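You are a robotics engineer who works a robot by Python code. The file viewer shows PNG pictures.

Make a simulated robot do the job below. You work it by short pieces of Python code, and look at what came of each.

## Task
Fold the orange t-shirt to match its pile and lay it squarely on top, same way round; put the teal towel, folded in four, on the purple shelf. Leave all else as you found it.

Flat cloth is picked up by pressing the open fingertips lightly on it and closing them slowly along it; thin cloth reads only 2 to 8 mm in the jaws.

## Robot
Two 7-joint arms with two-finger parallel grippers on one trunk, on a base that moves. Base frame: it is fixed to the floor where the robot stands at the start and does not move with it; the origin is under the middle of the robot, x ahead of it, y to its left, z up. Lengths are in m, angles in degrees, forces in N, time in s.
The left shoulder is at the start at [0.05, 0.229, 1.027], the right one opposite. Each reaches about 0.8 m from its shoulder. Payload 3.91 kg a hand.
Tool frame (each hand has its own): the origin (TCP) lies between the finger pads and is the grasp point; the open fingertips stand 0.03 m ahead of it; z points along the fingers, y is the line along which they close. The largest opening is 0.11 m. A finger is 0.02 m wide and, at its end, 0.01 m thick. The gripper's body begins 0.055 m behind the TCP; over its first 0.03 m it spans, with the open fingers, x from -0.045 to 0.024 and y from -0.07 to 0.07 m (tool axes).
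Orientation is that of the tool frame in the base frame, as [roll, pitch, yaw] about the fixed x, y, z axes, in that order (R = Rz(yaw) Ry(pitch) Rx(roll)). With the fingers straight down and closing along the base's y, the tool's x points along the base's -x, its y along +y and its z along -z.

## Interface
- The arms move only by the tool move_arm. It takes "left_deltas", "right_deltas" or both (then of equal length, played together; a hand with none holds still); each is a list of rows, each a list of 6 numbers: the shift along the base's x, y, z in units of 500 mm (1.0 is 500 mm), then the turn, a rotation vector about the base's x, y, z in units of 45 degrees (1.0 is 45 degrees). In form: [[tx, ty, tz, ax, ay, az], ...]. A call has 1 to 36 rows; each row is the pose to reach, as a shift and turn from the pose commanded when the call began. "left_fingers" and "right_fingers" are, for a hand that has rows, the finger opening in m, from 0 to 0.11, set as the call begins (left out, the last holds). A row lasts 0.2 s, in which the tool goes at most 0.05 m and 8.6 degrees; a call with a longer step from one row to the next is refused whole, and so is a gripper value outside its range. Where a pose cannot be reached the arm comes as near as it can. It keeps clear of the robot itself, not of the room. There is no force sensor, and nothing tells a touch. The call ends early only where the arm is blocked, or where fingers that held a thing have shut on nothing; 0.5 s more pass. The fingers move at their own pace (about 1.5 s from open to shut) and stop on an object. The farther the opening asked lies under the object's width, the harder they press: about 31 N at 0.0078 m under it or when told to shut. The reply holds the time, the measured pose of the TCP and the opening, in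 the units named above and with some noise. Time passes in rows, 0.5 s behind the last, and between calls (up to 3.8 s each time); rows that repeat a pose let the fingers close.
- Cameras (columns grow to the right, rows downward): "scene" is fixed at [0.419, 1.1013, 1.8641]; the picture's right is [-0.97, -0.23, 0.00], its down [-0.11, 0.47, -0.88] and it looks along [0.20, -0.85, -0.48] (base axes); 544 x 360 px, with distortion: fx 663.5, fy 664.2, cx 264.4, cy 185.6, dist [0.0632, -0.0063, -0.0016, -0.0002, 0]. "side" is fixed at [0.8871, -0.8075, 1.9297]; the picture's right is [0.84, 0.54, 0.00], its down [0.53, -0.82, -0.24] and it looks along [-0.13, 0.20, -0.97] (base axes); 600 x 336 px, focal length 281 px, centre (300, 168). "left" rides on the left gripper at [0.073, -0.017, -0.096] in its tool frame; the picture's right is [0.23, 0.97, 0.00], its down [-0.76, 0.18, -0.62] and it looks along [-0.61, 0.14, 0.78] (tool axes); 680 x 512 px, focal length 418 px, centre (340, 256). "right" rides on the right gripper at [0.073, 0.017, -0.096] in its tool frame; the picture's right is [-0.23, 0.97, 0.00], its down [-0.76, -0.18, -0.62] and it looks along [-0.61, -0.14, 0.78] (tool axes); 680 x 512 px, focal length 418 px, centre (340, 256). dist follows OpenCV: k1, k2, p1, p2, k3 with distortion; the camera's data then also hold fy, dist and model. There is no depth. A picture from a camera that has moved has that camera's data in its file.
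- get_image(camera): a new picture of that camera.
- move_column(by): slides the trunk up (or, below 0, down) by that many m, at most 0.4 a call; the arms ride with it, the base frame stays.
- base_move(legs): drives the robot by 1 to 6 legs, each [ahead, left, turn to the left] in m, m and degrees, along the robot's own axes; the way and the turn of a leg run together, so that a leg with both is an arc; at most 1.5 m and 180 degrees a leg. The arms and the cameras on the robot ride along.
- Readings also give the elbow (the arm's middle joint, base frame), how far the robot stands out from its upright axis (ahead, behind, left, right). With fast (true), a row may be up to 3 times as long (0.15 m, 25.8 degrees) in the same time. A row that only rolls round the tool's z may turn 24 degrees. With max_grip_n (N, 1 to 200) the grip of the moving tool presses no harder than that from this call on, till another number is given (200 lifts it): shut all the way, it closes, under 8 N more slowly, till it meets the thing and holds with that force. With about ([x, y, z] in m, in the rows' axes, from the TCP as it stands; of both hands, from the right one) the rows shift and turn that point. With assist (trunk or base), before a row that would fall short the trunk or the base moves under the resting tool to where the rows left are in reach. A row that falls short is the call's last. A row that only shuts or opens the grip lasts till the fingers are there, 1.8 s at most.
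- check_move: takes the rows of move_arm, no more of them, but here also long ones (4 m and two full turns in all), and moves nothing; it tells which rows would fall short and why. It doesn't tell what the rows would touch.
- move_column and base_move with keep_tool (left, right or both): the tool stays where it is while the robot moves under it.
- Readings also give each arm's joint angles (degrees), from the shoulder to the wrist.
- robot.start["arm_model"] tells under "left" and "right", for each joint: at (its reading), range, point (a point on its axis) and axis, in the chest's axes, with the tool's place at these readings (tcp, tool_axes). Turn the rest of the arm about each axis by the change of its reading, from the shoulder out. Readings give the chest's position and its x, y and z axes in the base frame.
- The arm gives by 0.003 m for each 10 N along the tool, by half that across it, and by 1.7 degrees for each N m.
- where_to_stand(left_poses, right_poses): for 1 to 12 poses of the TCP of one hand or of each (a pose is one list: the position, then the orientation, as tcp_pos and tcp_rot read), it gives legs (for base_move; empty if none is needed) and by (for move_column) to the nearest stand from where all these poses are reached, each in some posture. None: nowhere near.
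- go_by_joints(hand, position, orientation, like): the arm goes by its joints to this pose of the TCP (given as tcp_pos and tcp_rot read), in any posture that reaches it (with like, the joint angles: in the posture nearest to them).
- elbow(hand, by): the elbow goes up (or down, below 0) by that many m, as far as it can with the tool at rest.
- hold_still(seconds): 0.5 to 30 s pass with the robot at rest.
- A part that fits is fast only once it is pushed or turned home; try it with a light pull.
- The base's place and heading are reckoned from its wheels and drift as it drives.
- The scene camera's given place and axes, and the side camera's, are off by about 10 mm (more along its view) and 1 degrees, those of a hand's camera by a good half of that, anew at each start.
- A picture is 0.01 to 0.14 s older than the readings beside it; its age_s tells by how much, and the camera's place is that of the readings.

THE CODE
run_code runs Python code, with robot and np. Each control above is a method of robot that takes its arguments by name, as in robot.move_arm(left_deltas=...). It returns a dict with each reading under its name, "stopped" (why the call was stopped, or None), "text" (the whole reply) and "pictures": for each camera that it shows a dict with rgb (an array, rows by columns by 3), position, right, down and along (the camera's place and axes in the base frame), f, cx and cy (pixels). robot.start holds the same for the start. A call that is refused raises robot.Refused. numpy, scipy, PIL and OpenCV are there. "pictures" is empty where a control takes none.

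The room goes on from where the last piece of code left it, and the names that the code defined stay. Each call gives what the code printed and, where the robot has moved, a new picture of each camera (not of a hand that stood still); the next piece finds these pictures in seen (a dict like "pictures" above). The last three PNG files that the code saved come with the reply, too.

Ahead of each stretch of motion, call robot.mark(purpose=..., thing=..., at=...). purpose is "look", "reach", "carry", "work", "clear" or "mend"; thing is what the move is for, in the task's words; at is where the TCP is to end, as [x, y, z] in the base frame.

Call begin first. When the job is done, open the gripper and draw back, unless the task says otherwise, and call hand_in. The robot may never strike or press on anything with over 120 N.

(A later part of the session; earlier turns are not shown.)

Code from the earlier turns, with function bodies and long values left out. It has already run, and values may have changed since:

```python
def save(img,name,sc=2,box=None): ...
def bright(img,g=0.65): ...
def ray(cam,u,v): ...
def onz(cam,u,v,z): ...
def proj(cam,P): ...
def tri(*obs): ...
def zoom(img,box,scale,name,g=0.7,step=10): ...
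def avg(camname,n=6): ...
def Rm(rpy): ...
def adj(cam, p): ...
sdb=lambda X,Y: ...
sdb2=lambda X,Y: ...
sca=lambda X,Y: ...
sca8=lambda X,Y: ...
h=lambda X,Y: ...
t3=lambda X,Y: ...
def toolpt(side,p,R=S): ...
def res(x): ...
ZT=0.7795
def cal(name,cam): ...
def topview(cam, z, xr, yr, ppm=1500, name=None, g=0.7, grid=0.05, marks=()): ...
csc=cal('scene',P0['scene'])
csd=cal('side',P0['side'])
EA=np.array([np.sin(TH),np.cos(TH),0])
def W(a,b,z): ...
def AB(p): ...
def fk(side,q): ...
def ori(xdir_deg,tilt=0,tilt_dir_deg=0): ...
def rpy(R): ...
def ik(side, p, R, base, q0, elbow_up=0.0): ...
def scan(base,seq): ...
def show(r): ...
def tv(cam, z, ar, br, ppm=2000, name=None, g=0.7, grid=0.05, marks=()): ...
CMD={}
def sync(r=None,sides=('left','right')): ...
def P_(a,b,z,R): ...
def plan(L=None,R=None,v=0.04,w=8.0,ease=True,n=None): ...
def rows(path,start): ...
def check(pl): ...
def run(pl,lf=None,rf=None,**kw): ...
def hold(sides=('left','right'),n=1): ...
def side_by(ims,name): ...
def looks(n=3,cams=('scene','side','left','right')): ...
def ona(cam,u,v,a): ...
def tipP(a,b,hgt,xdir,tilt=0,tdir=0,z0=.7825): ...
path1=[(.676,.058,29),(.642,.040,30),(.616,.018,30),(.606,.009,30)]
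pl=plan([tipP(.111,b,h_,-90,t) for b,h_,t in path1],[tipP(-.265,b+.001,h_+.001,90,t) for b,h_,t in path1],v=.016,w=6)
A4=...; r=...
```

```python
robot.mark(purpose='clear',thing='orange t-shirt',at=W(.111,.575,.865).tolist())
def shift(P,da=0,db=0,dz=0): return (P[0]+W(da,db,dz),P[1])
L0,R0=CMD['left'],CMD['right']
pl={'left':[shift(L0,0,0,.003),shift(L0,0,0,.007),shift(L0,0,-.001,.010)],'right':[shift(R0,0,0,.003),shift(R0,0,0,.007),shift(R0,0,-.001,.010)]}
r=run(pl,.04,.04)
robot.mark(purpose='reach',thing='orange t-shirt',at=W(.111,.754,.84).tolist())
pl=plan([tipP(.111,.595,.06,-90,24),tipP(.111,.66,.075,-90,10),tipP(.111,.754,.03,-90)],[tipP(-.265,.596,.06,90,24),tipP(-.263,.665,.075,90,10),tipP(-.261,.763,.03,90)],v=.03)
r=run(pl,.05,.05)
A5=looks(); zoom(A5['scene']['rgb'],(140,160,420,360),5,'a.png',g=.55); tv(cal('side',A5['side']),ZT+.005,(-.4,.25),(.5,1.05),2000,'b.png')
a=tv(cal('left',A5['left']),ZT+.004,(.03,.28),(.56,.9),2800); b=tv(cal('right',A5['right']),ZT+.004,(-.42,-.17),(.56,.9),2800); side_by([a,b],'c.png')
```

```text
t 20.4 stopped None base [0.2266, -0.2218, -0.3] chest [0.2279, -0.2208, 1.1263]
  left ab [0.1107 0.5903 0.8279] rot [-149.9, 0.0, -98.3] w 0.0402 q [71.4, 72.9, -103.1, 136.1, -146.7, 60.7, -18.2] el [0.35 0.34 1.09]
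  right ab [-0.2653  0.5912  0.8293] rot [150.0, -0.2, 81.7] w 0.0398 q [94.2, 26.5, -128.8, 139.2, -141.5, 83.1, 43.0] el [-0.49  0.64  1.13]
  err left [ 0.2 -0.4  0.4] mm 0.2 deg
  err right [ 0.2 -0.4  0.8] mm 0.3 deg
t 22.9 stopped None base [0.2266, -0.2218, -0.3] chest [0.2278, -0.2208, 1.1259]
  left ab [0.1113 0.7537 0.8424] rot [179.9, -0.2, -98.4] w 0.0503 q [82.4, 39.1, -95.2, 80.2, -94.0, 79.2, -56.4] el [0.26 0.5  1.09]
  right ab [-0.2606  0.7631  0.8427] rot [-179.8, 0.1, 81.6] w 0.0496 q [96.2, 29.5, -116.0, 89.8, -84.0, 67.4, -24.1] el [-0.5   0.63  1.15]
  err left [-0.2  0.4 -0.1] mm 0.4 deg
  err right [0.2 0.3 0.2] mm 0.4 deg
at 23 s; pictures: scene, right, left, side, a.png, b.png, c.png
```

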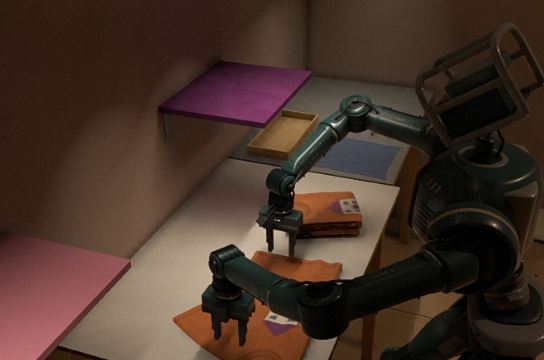

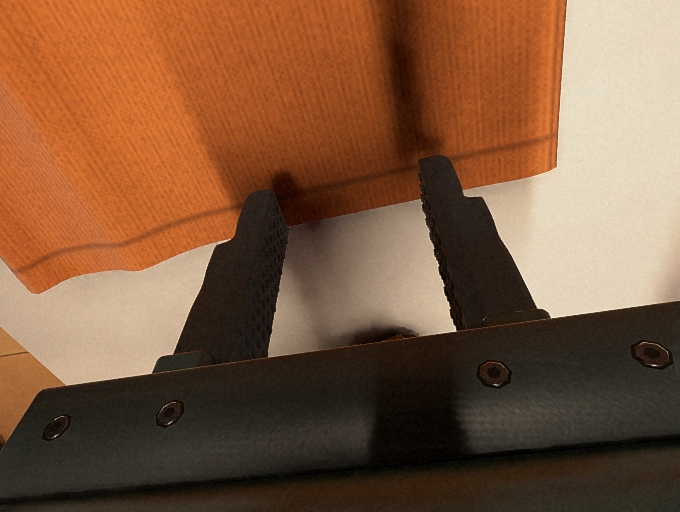

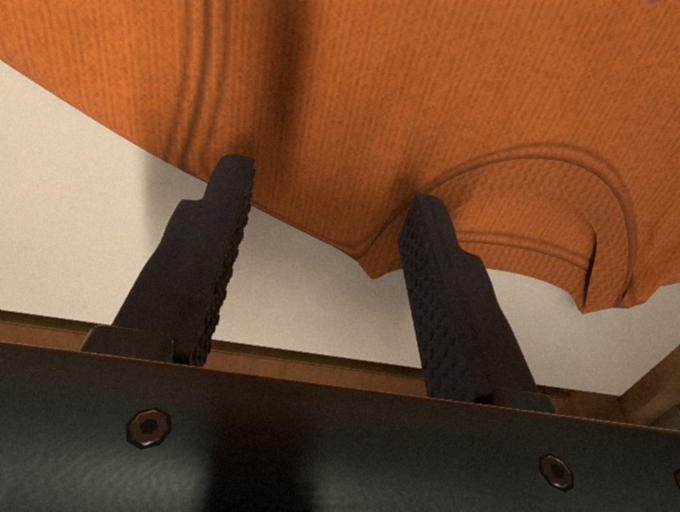

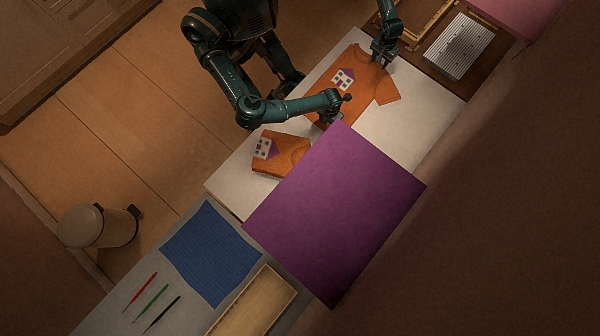

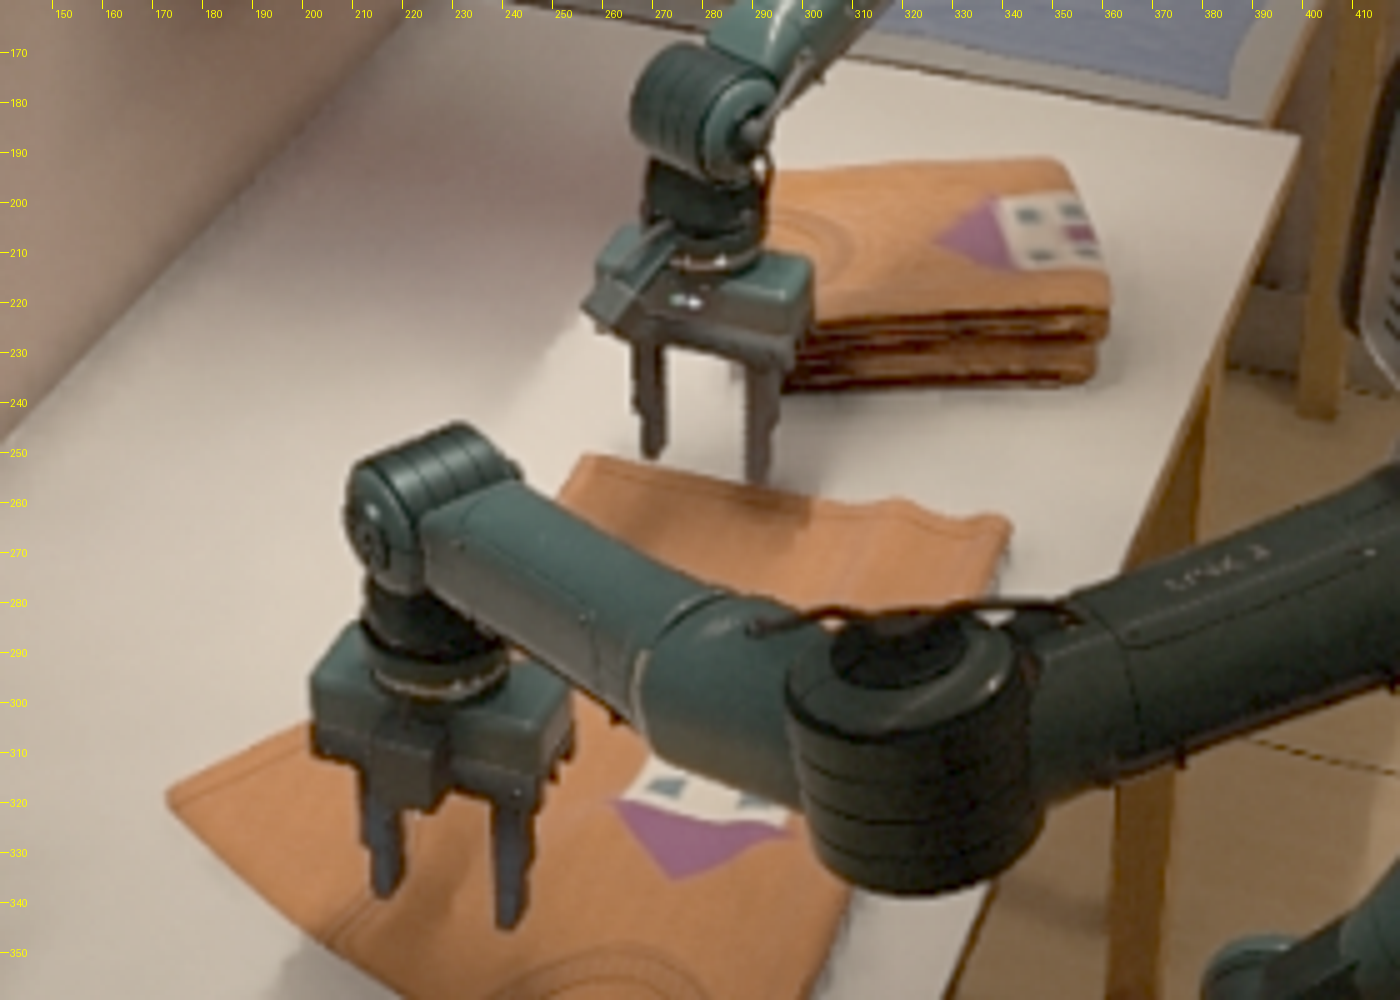

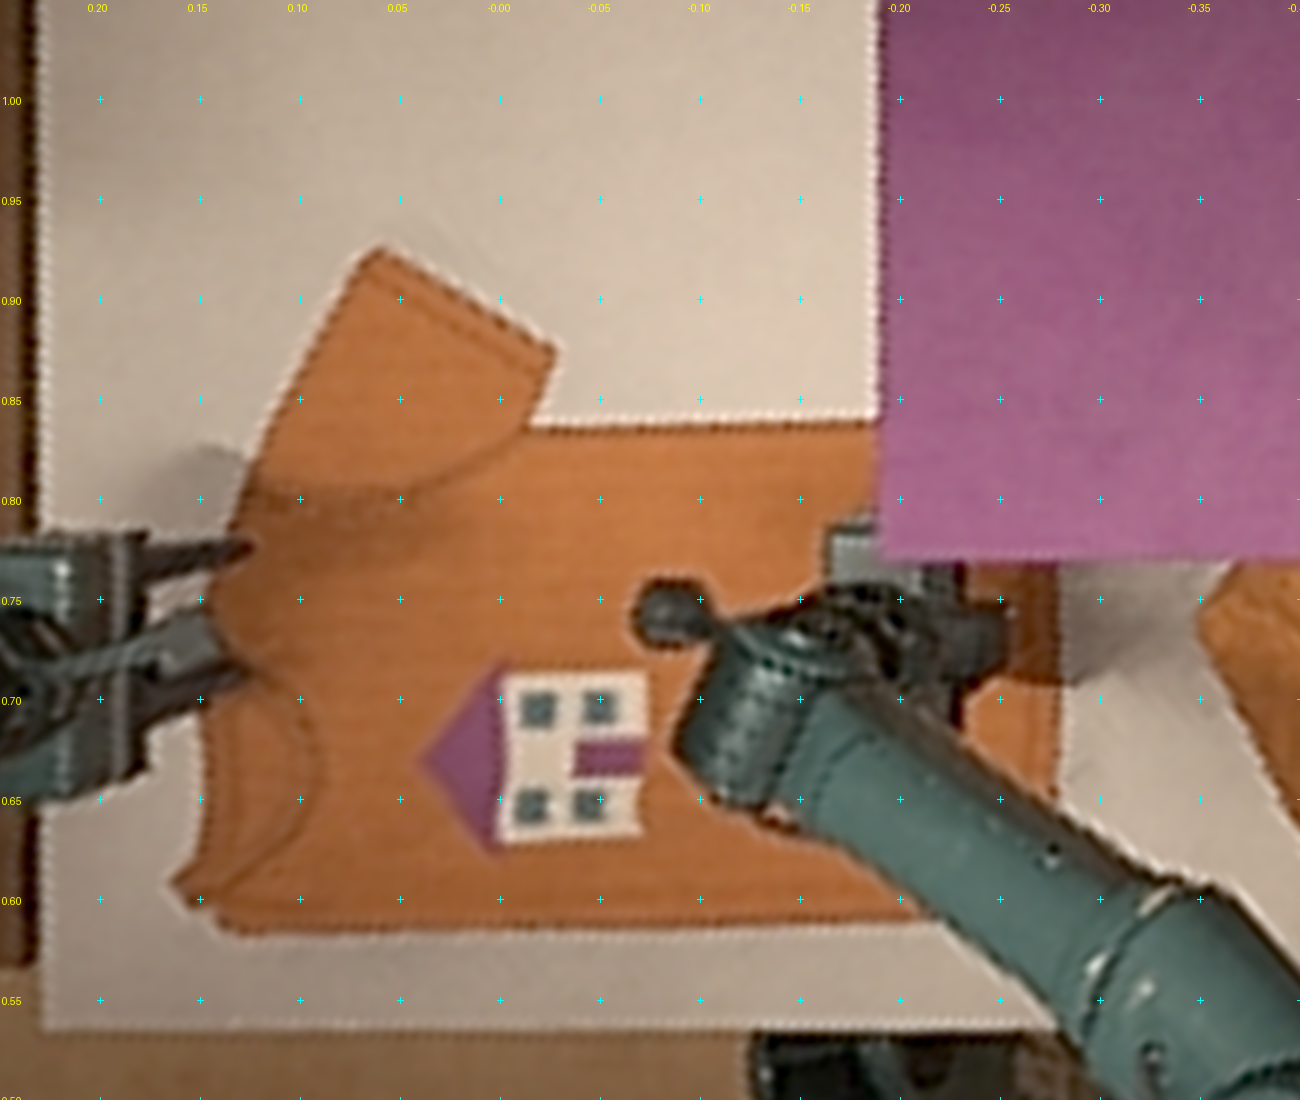

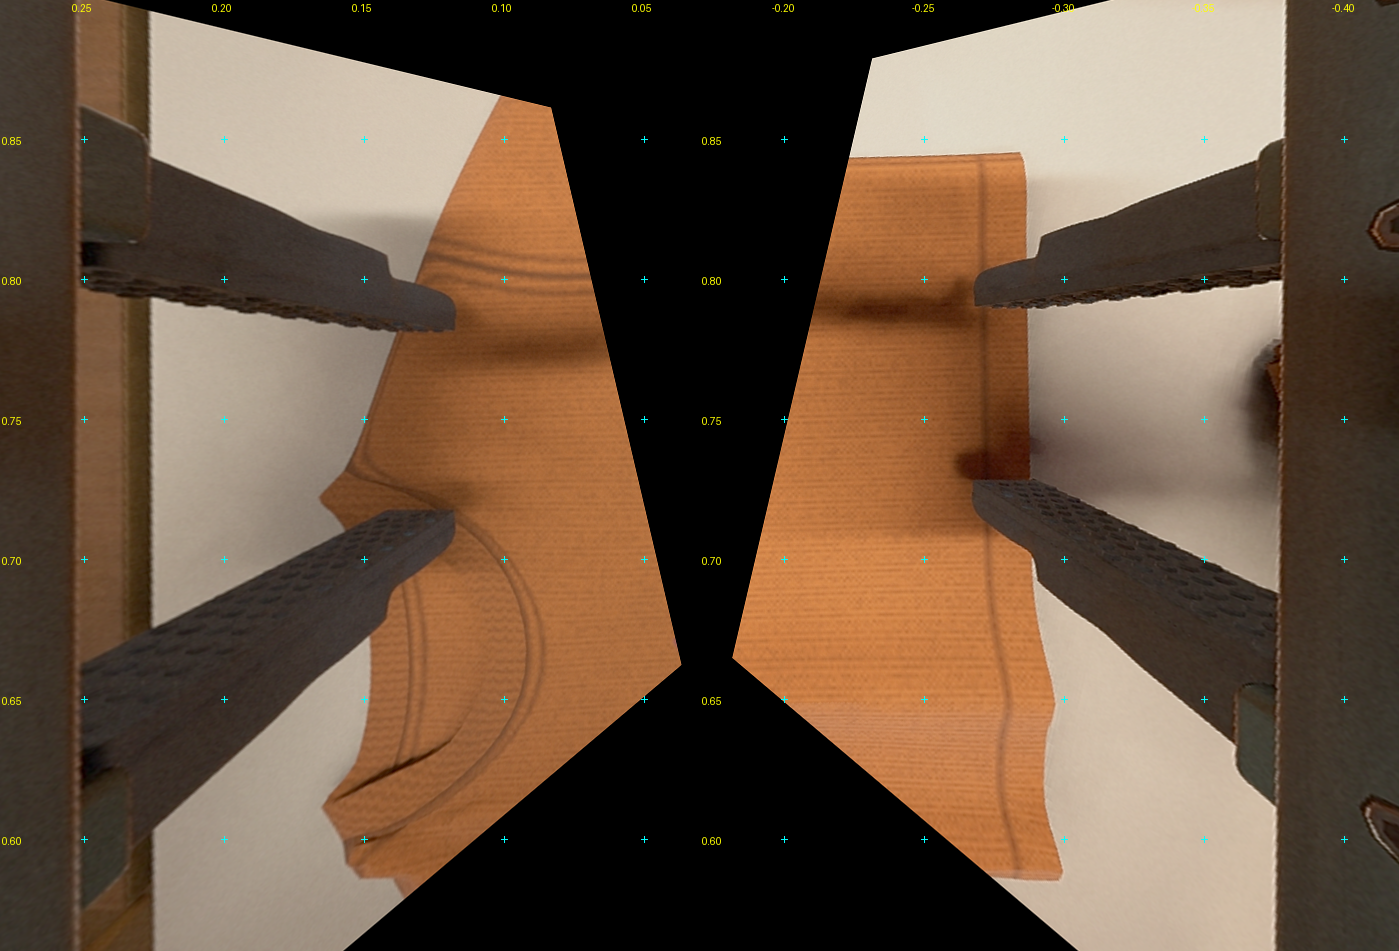

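```python
r=run(plan([P_(.113,.754,.8103,ori(-90))],[P_(-.262,.765,.8113,ori(90))],v=.012))
robot.mark(purpose='work',thing='orange t-shirt',at=W(.113,.731,.812).tolist())
L0,R0=CMD['left'],CMD['right']
ds=[-.009,-.017,-.022,-.022,-.022]
r=run({'left':[shift(L0,0,d) for d in ds],'right':[shift(R0,0,d) for d in ds]},0.,0.)
```

```text
t 24.0 stopped None base [0.2266, -0.2218, -0.3] chest [0.2276, -0.2209, 1.126]
  left ab [0.1132 0.7547 0.8123] rot [-180.0, -0.1, -98.3] w 0.0503 q [79.4, 38.1, -96.0, 77.8, -95.6, 75.9, -57.2] el [0.26 0.5  1.08]
  right ab [-0.2622  0.7656  0.8134] rot [-180.0, 0.2, 81.6] w 0.0496 q [92.8, 28.5, -117.0, 87.4, -86.0, 64.7, -24.5] el [-0.5   0.63  1.13]
  err left [0.7 0.1 2. ] mm 0.2 deg
  err right [ 0.5 -0.3  2.1] mm 0.4 deg
t 25.4 stopped None base [0.2266, -0.2218, -0.3] chest [0.2273, -0.2208, 1.1259]
  left ab [0.113  0.7328 0.8124] rot [-179.8, -0.1, -98.2] w 0.0043 q [79.2, 41.6, -96.3, 84.4, -96.9, 75.6, -53.9] el [0.27 0.49 1.08]
  right ab [-0.2613  0.7436  0.8134] rot [179.9, 0.0, 81.6] w 0.0043 q [93.5, 30.1, -117.6, 93.1, -88.1, 64.0, -20.0] el [-0.51  0.63  1.13]
  err left [ 0.8 -0.1  2.1] mm 0.2 deg
  err right [0.7 0.6 2.1] mm 0.3 deg
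at 26 s; pictures: scene, right, left, side
```

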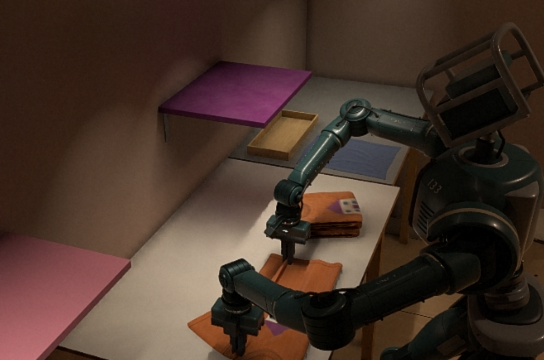

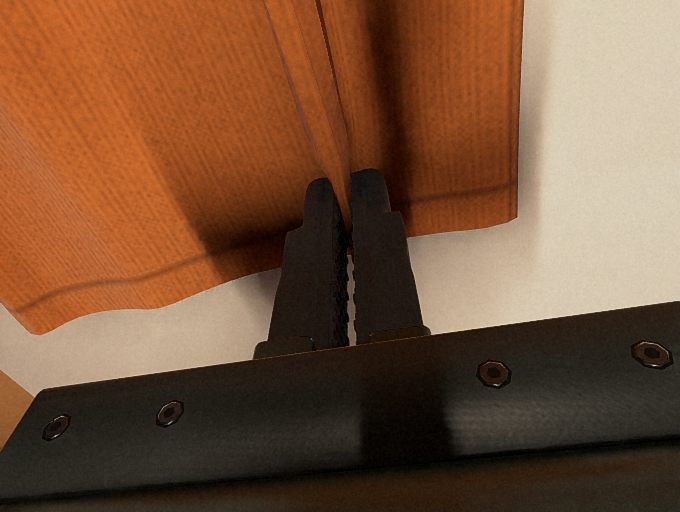

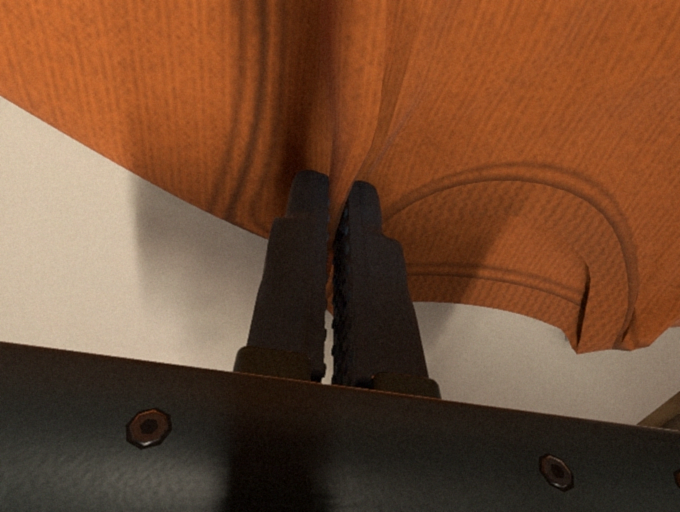

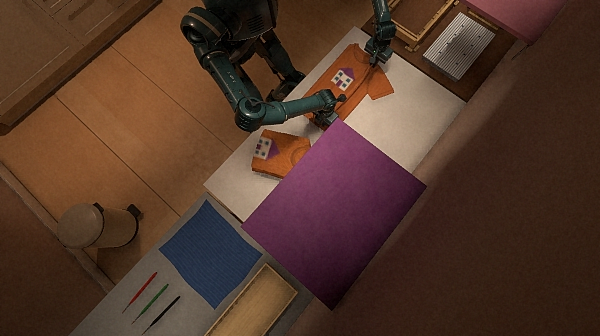

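```python
robot.mark(purpose='work',thing='orange t-shirt',at=W(.113,.61,.97).tolist())
path2=[(.727,.035,0),(.706,.085,3),(.667,.128,8),(.625,.151,13),(.598,.158,16)]
pl=plan([tipP(.114,b,h_,-90,t,180) for b,h_,t in path2],[tipP(-.263,b+.011,h_+.001,90,t,180) for b,h_,t in path2],v=.02,w=6)
r=check(pl)
if 'every row' in r['text']:
    r=run(pl)
    A6=looks(); zoom(A6['scene']['rgb'],(160,160,420,360),5,'a.png',g=.55); zoom(A6['side']['rgb'],(270,10,420,150),8,'b.png')
```

```text
13 rows: every row is in reach
t 28.7 stopped None base [0.2266, -0.2218, -0.3] chest [0.2279, -0.2209, 1.1274]
  left ab [0.1143 0.6069 0.97  ] rot [164.0, -0.1, -98.2] w 0.0043 q [93.8, 54.9, -90.2, 108.0, -75.3, 103.2, -43.2] el [0.31 0.43 1.14]
  right ab [-0.2625  0.6178  0.9707] rot [-163.8, 0.1, 81.7] w 0.0039 q [109.5, 38.5, -107.9, 114.4, -62.1, 82.1, -12.3] el [-0.55  0.6   1.21]
  err left [0.6 0.2 0.7] mm 0.1 deg
  err right [0.6 0.5 0.4] mm 0.3 deg
at 29 s; pictures: scene, right, left, side, a.png, b.png
```

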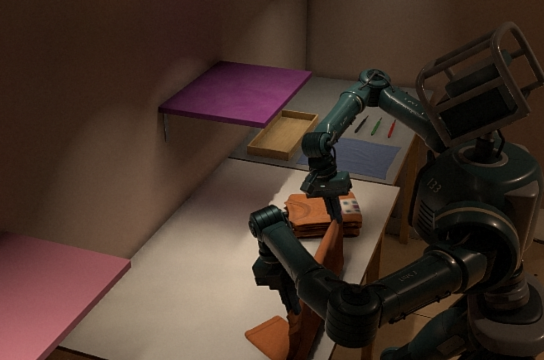

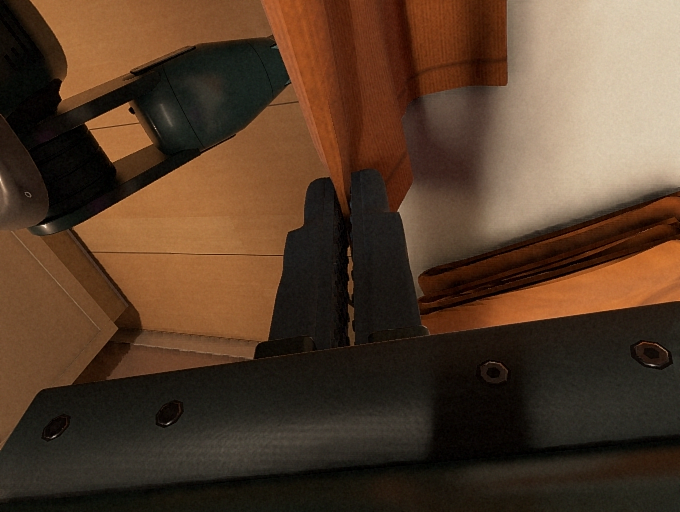

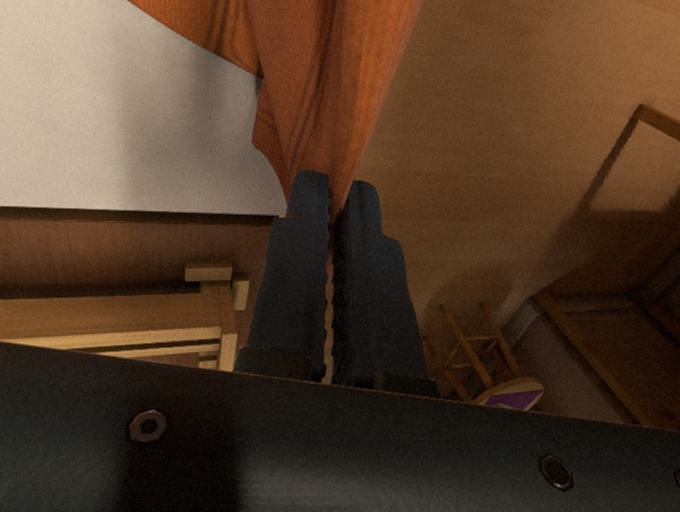

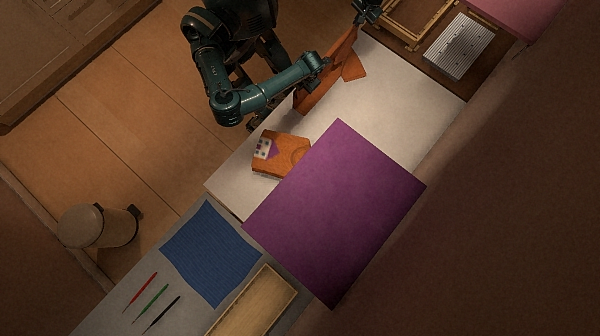

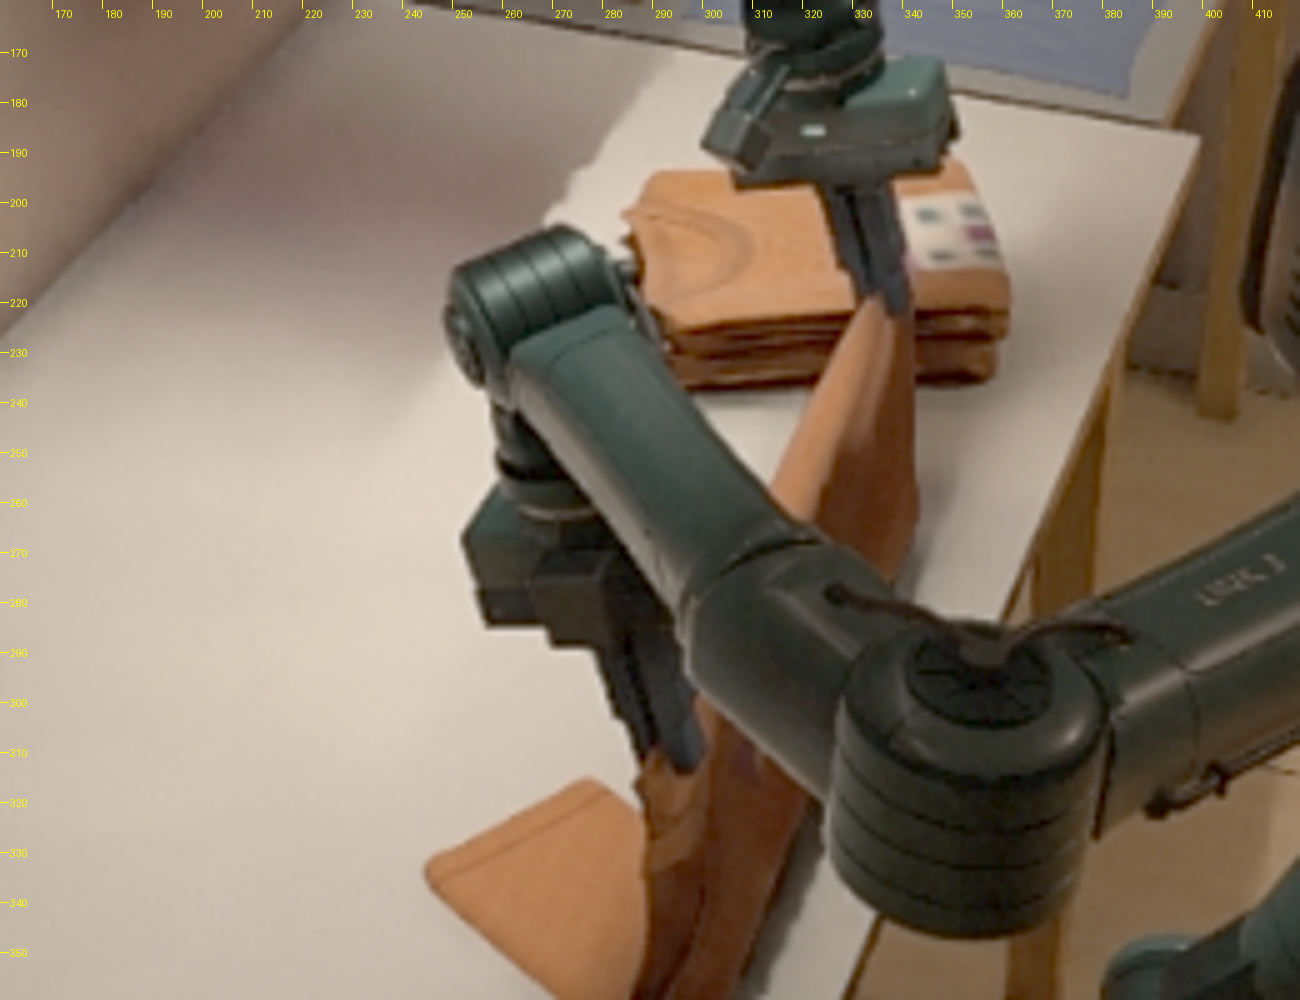

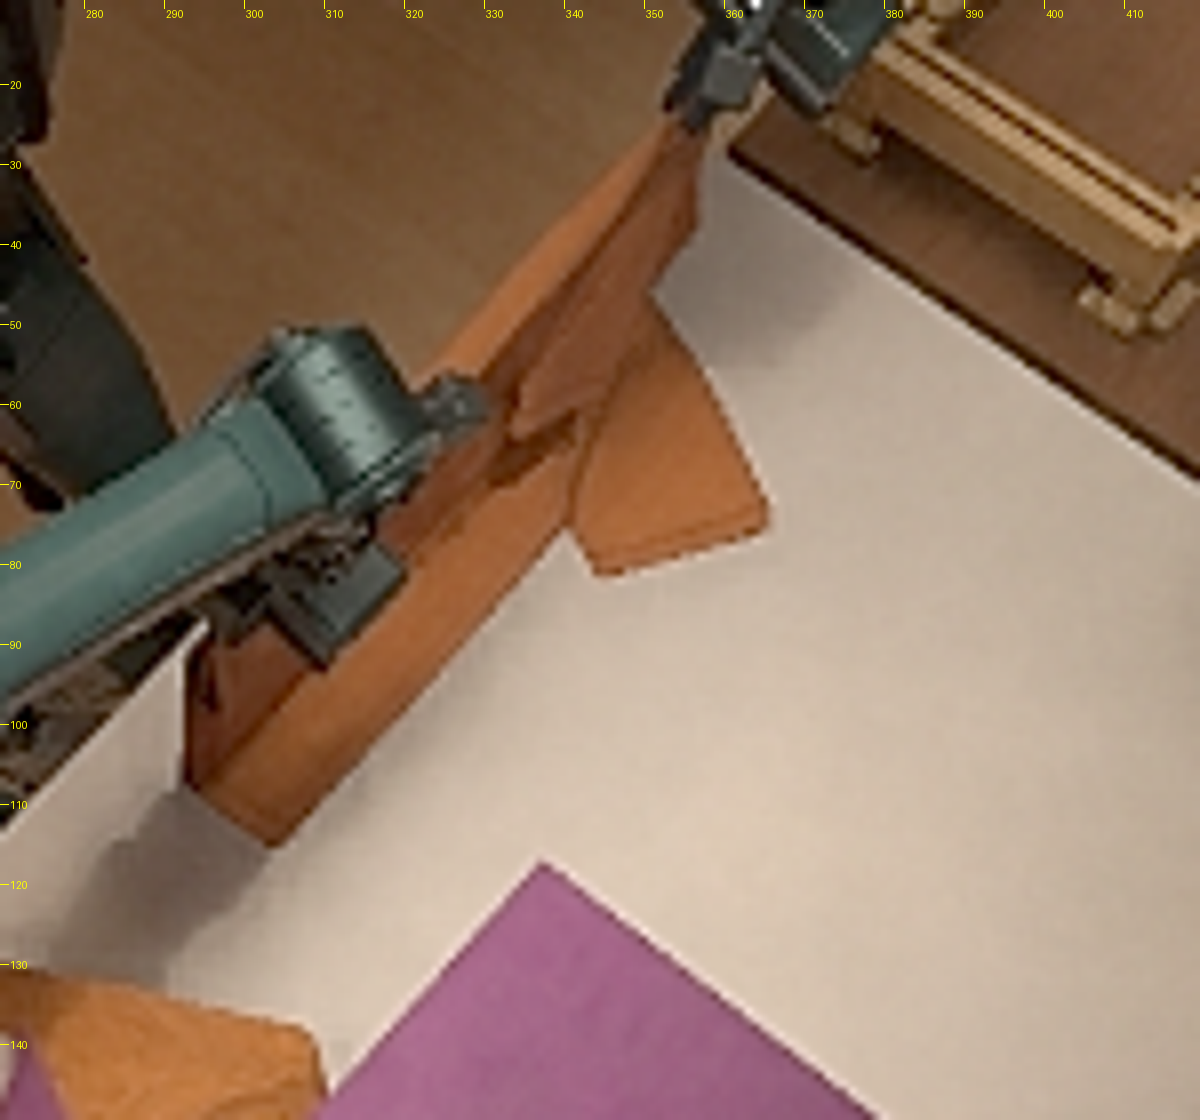

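```python
for n,(X_,Y_) in {'hemcorner':(275,848),'pit':(565,525),'tip1':(772,520)}.items(): print(n,AB(onz(csd,270+X_/8,10+Y_/8,ZT+.003)))
print('low2',ona(csd,270+517/8,10+435/8,-.033),'tip2?',ona(csd,270+578/8,10+410/8,.058))
print('fold at hem',AB(onz(csc,160+918/5,160+525/5,ZT+.02)))
print(proj(csd,[W(.058,.61,.79),W(.058,.63,.79),W(-.033,.615,.845)]))
c=avg('side',10); zoom(c['rgb'],(315,25,375,85),16,'a.png',g=.8,step=5)
zoom(A6['left']['rgb'],(380,240,680,440),5,'b.png',g=.45,step=20)
```

```text
hemcorner [-0.2784  0.6546  0.7825]
pit [-0.021   0.6506  0.7825]
tip1 [0.0575 0.7378 0.7825]
low2 [-0.033  0.616  0.848] tip2? [0.058  0.6011 0.7566]
fold at hem [-0.2725  0.5881  0.7995]
[[344.7566  57.9132]
 [348.1795  60.3956]
 [334.3634  64.6557]]
at 29 s; pictures: a.png, b.png
```

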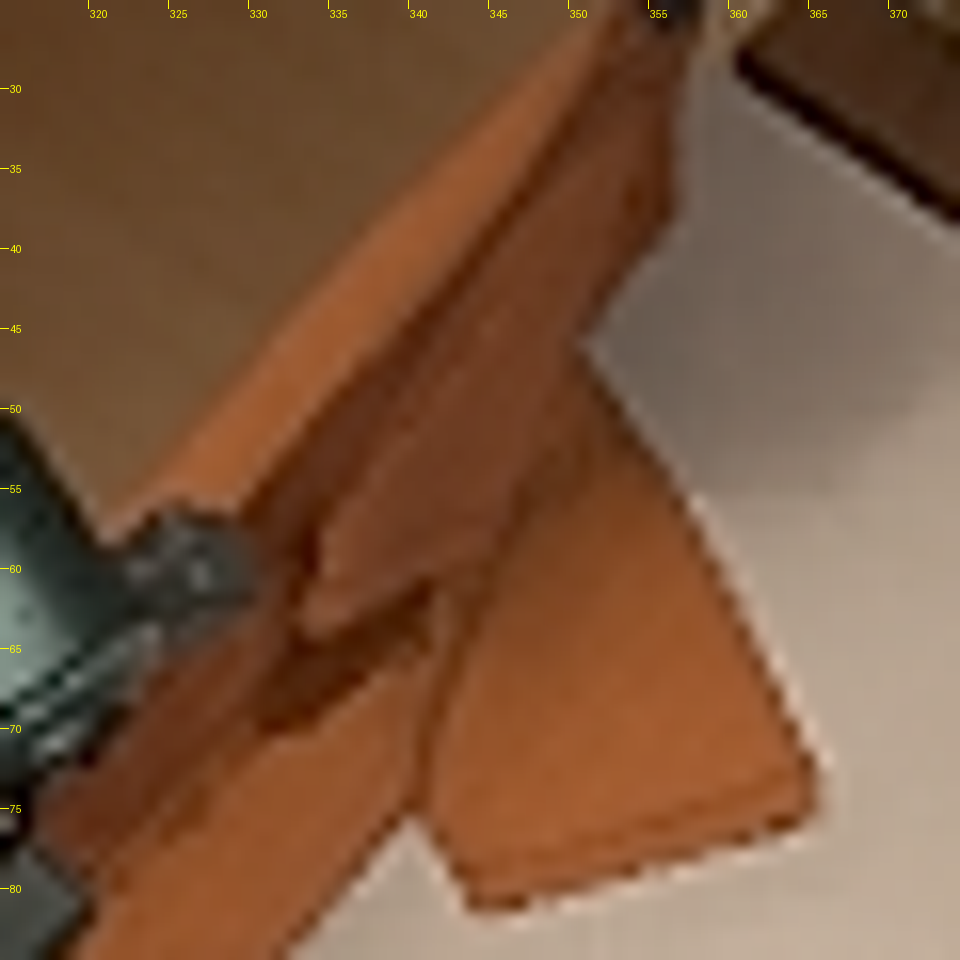

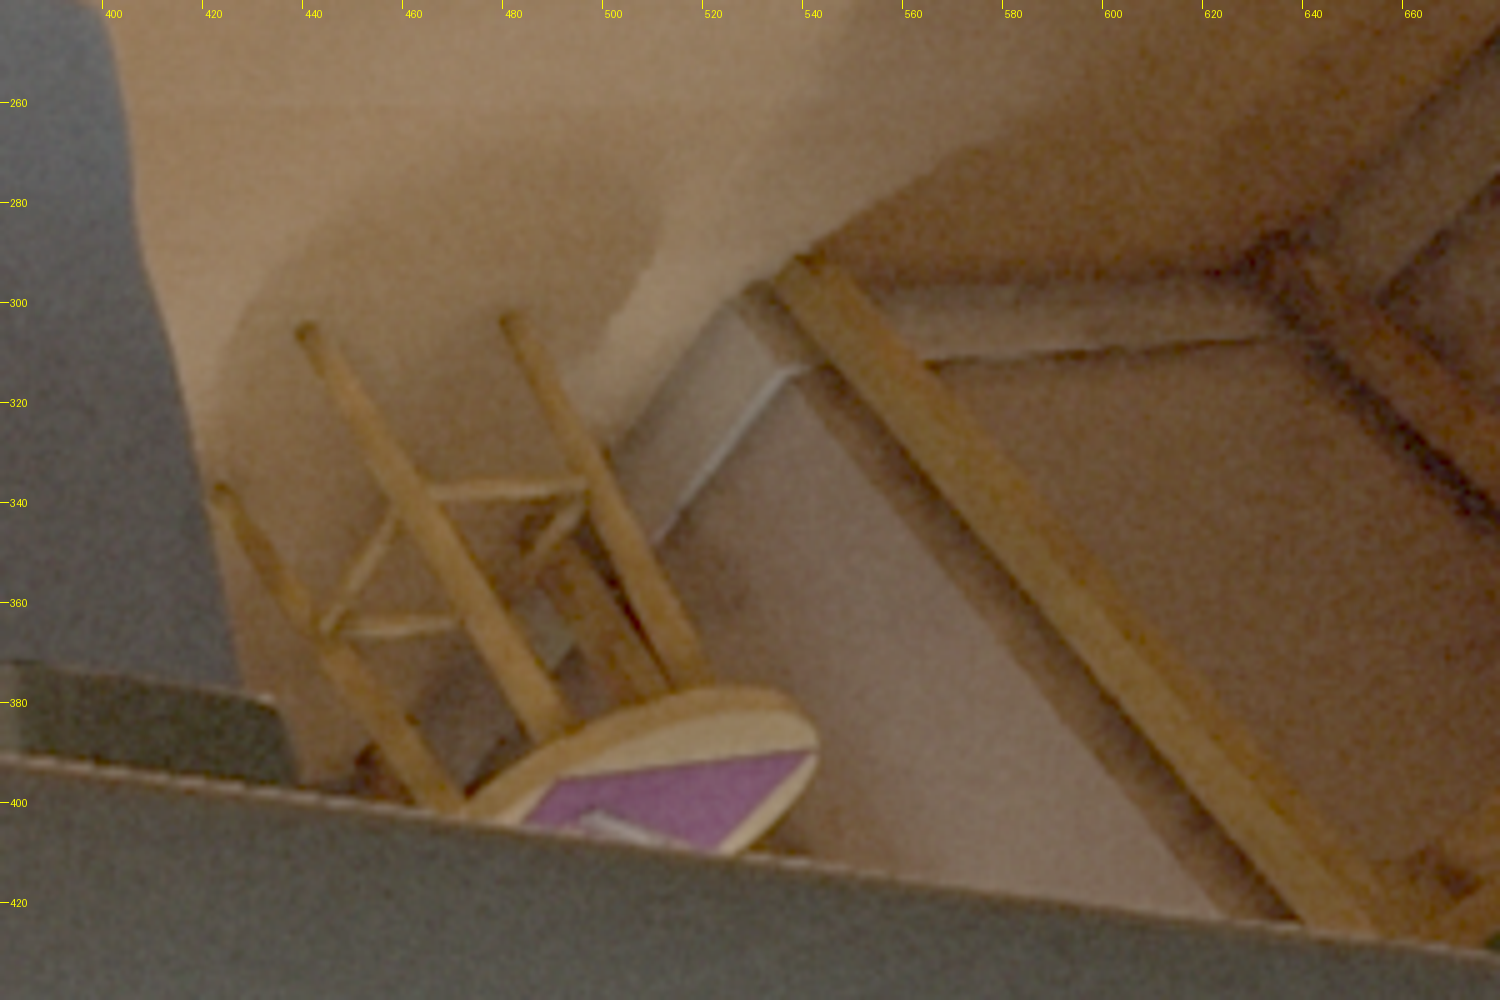

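```python
robot.mark(purpose='work',thing='orange t-shirt',at=W(.114,.742,.825).tolist())
pL=[(.628,.155,17),(.658,.136,20),(.681,.100,24)]; pR=[(.638,.152,17),(.666,.130,20),(.683,.093,24)]
pl=plan([tipP(.114,b,h_,-90,t,180) for b,h_,t in pL],[tipP(-.263,b,h_,90,t,180) for b,h_,t in pR],v=.018,w=6)
r=check(pl)
if 'every row' in r['text']:
    r=run(pl)
    A7=looks(); zoom(A7['scene']['rgb'],(160,160,420,360),5,'a.png',g=.55); zoom(A7['side']['rgb'],(270,10,420,150),8,'b.png')
```

```text
8 rows: every row is in reach
t 31.2 stopped None base [0.2266, -0.2218, -0.3] chest [0.2279, -0.2209, 1.1282]
  left ab [0.1142 0.6934 0.9103] rot [156.1, -0.1, -98.0] w 0.0043 q [88.5, 37.6, -95.8, 77.1, -76.9, 103.5, -57.4] el [0.25 0.51 1.12]
  right ab [-0.2626  0.6956  0.903 ] rot [-155.7, 0.1, 81.8] w 0.0039 q [97.7, 31.2, -110.4, 89.2, -61.3, 85.4, -30.2] el [-0.51  0.63  1.16]
  err left [0.2 0.1 0.4] mm 0.2 deg
  err right [0.5 0.3 0.1] mm 0.3 deg
at 33 s; pictures: scene, right, left, side, a.png, b.png
```

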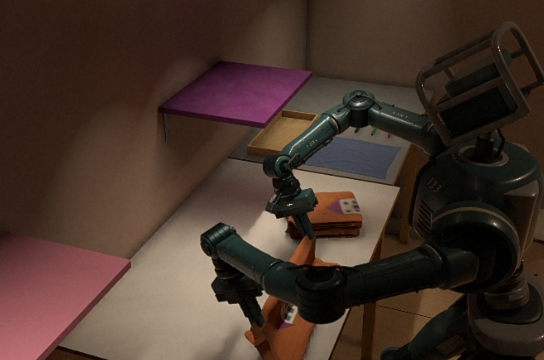

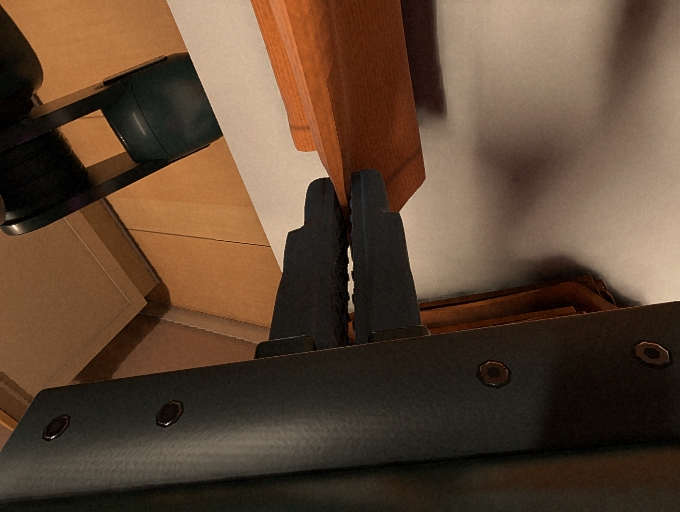

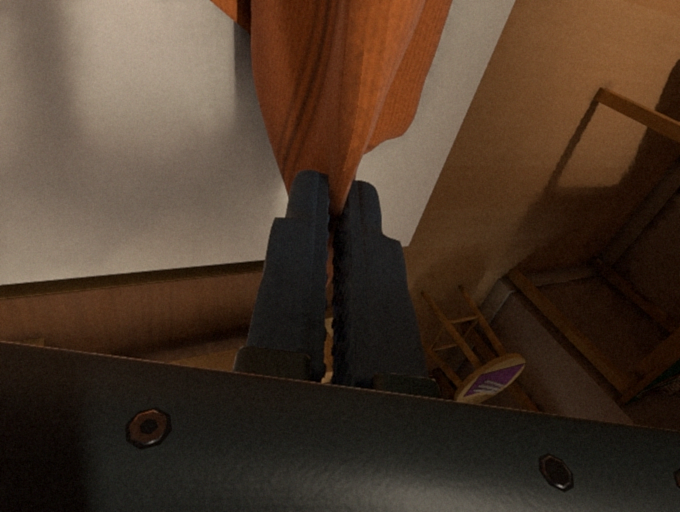

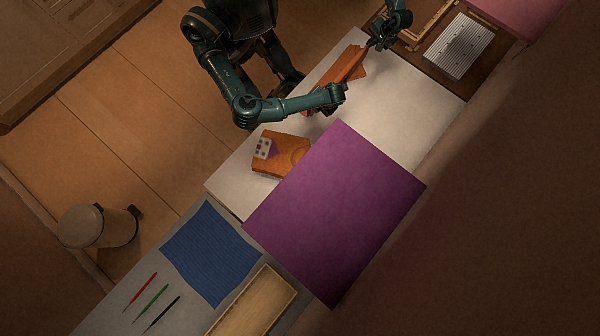

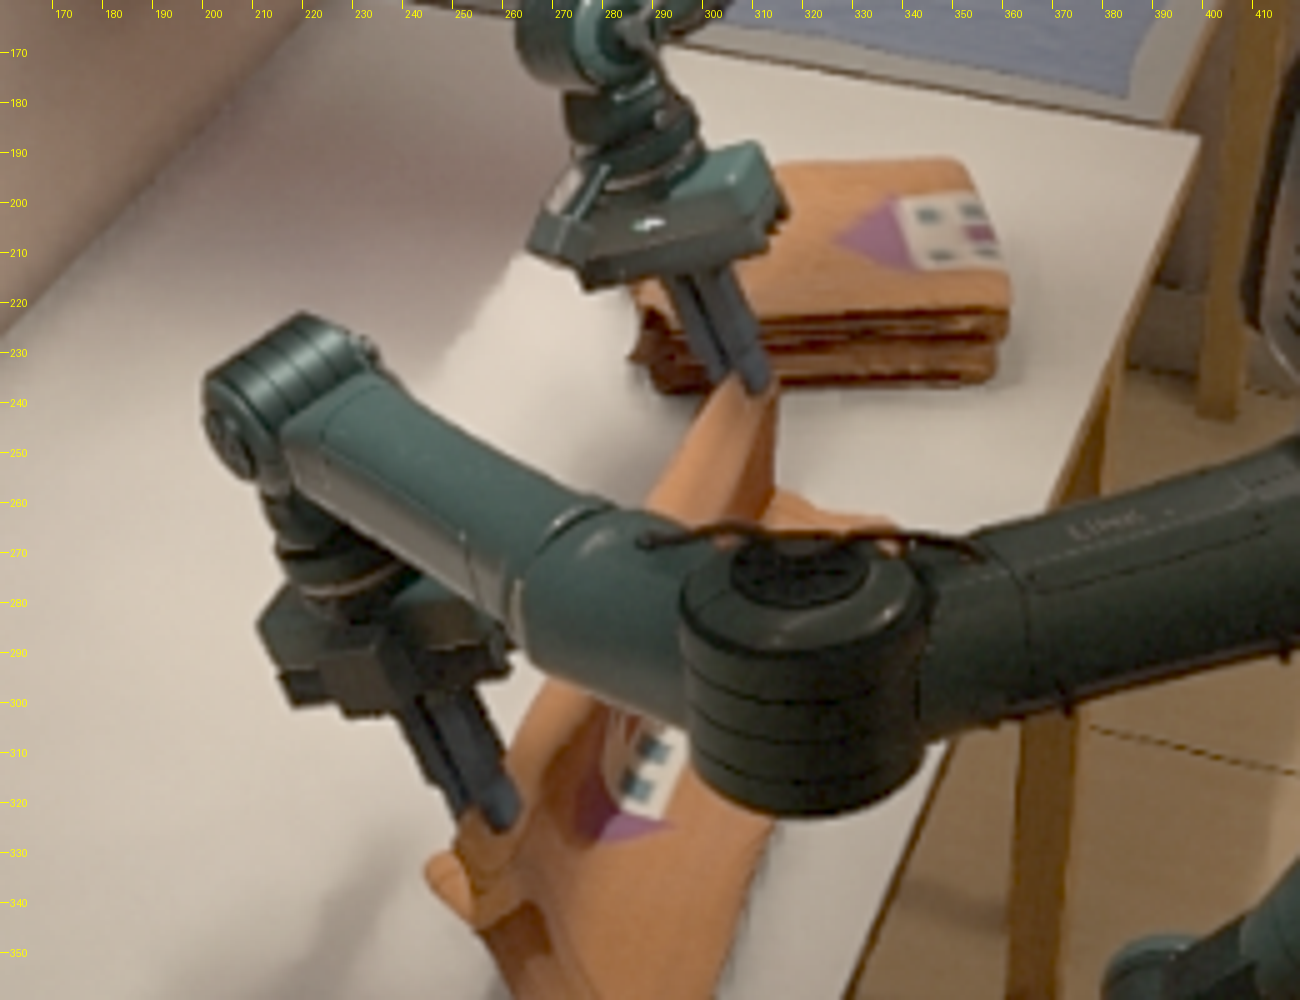

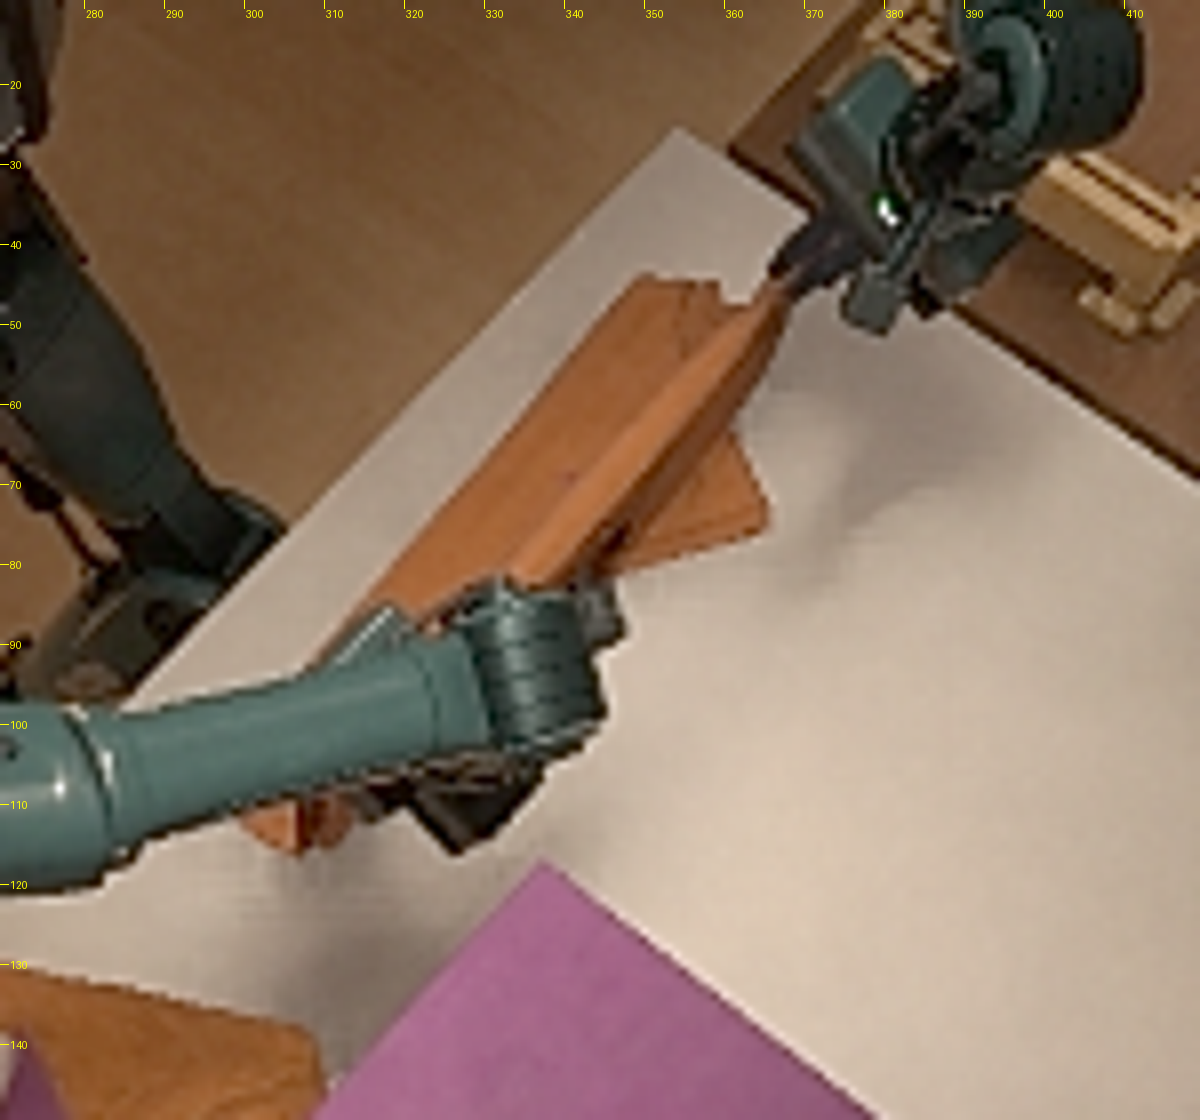

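```python
pL=[(.686,.071,25),(.709,.050,26),(.724,.028,26),(.729,.014,26)]; pR=[(.684,.063,25),(.712,.046,26),(.729,.024,26),(.735,.010,26)]
pl=plan([tipP(.114,b,h_,-90,t,180) for b,h_,t in pL],[tipP(-.263,b,h_,90,t,180) for b,h_,t in pR],v=.016,w=6)
r=check(pl)
if 'every row' in r['text']:
    r=run(pl)
    A7=looks(); zoom(A7['scene']['rgb'],(160,160,420,360),5,'a.png',g=.55); tv(cal('side',A7['side']),ZT+.01,(-.35,.25),(.5,.85),2500,'b.png')
```

```text
9 rows: every row is in reach
t 35.0 stopped None base [0.2266, -0.2218, -0.3] chest [0.2278, -0.221, 1.1282]
  left ab [0.1143 0.7427 0.8239] rot [154.0, -0.2, -98.1] w 0.0043 q [79.8, 23.3, -98.1, 49.4, -80.9, 99.3, -71.6] el [0.19 0.55 1.07]
  right ab [-0.2628  0.7482  0.8196] rot [-154.1, 0.4, 81.9] w 0.0039 q [86.4, 22.3, -111.5, 66.4, -63.9, 85.2, -43.4] el [-0.47  0.64  1.1 ]
  err left [0.6 0.2 0.4] mm 0.2 deg
  err right [0.  0.2 0.1] mm 0.4 deg
at 35 s; pictures: scene, right, left, side, a.png, b.png
```

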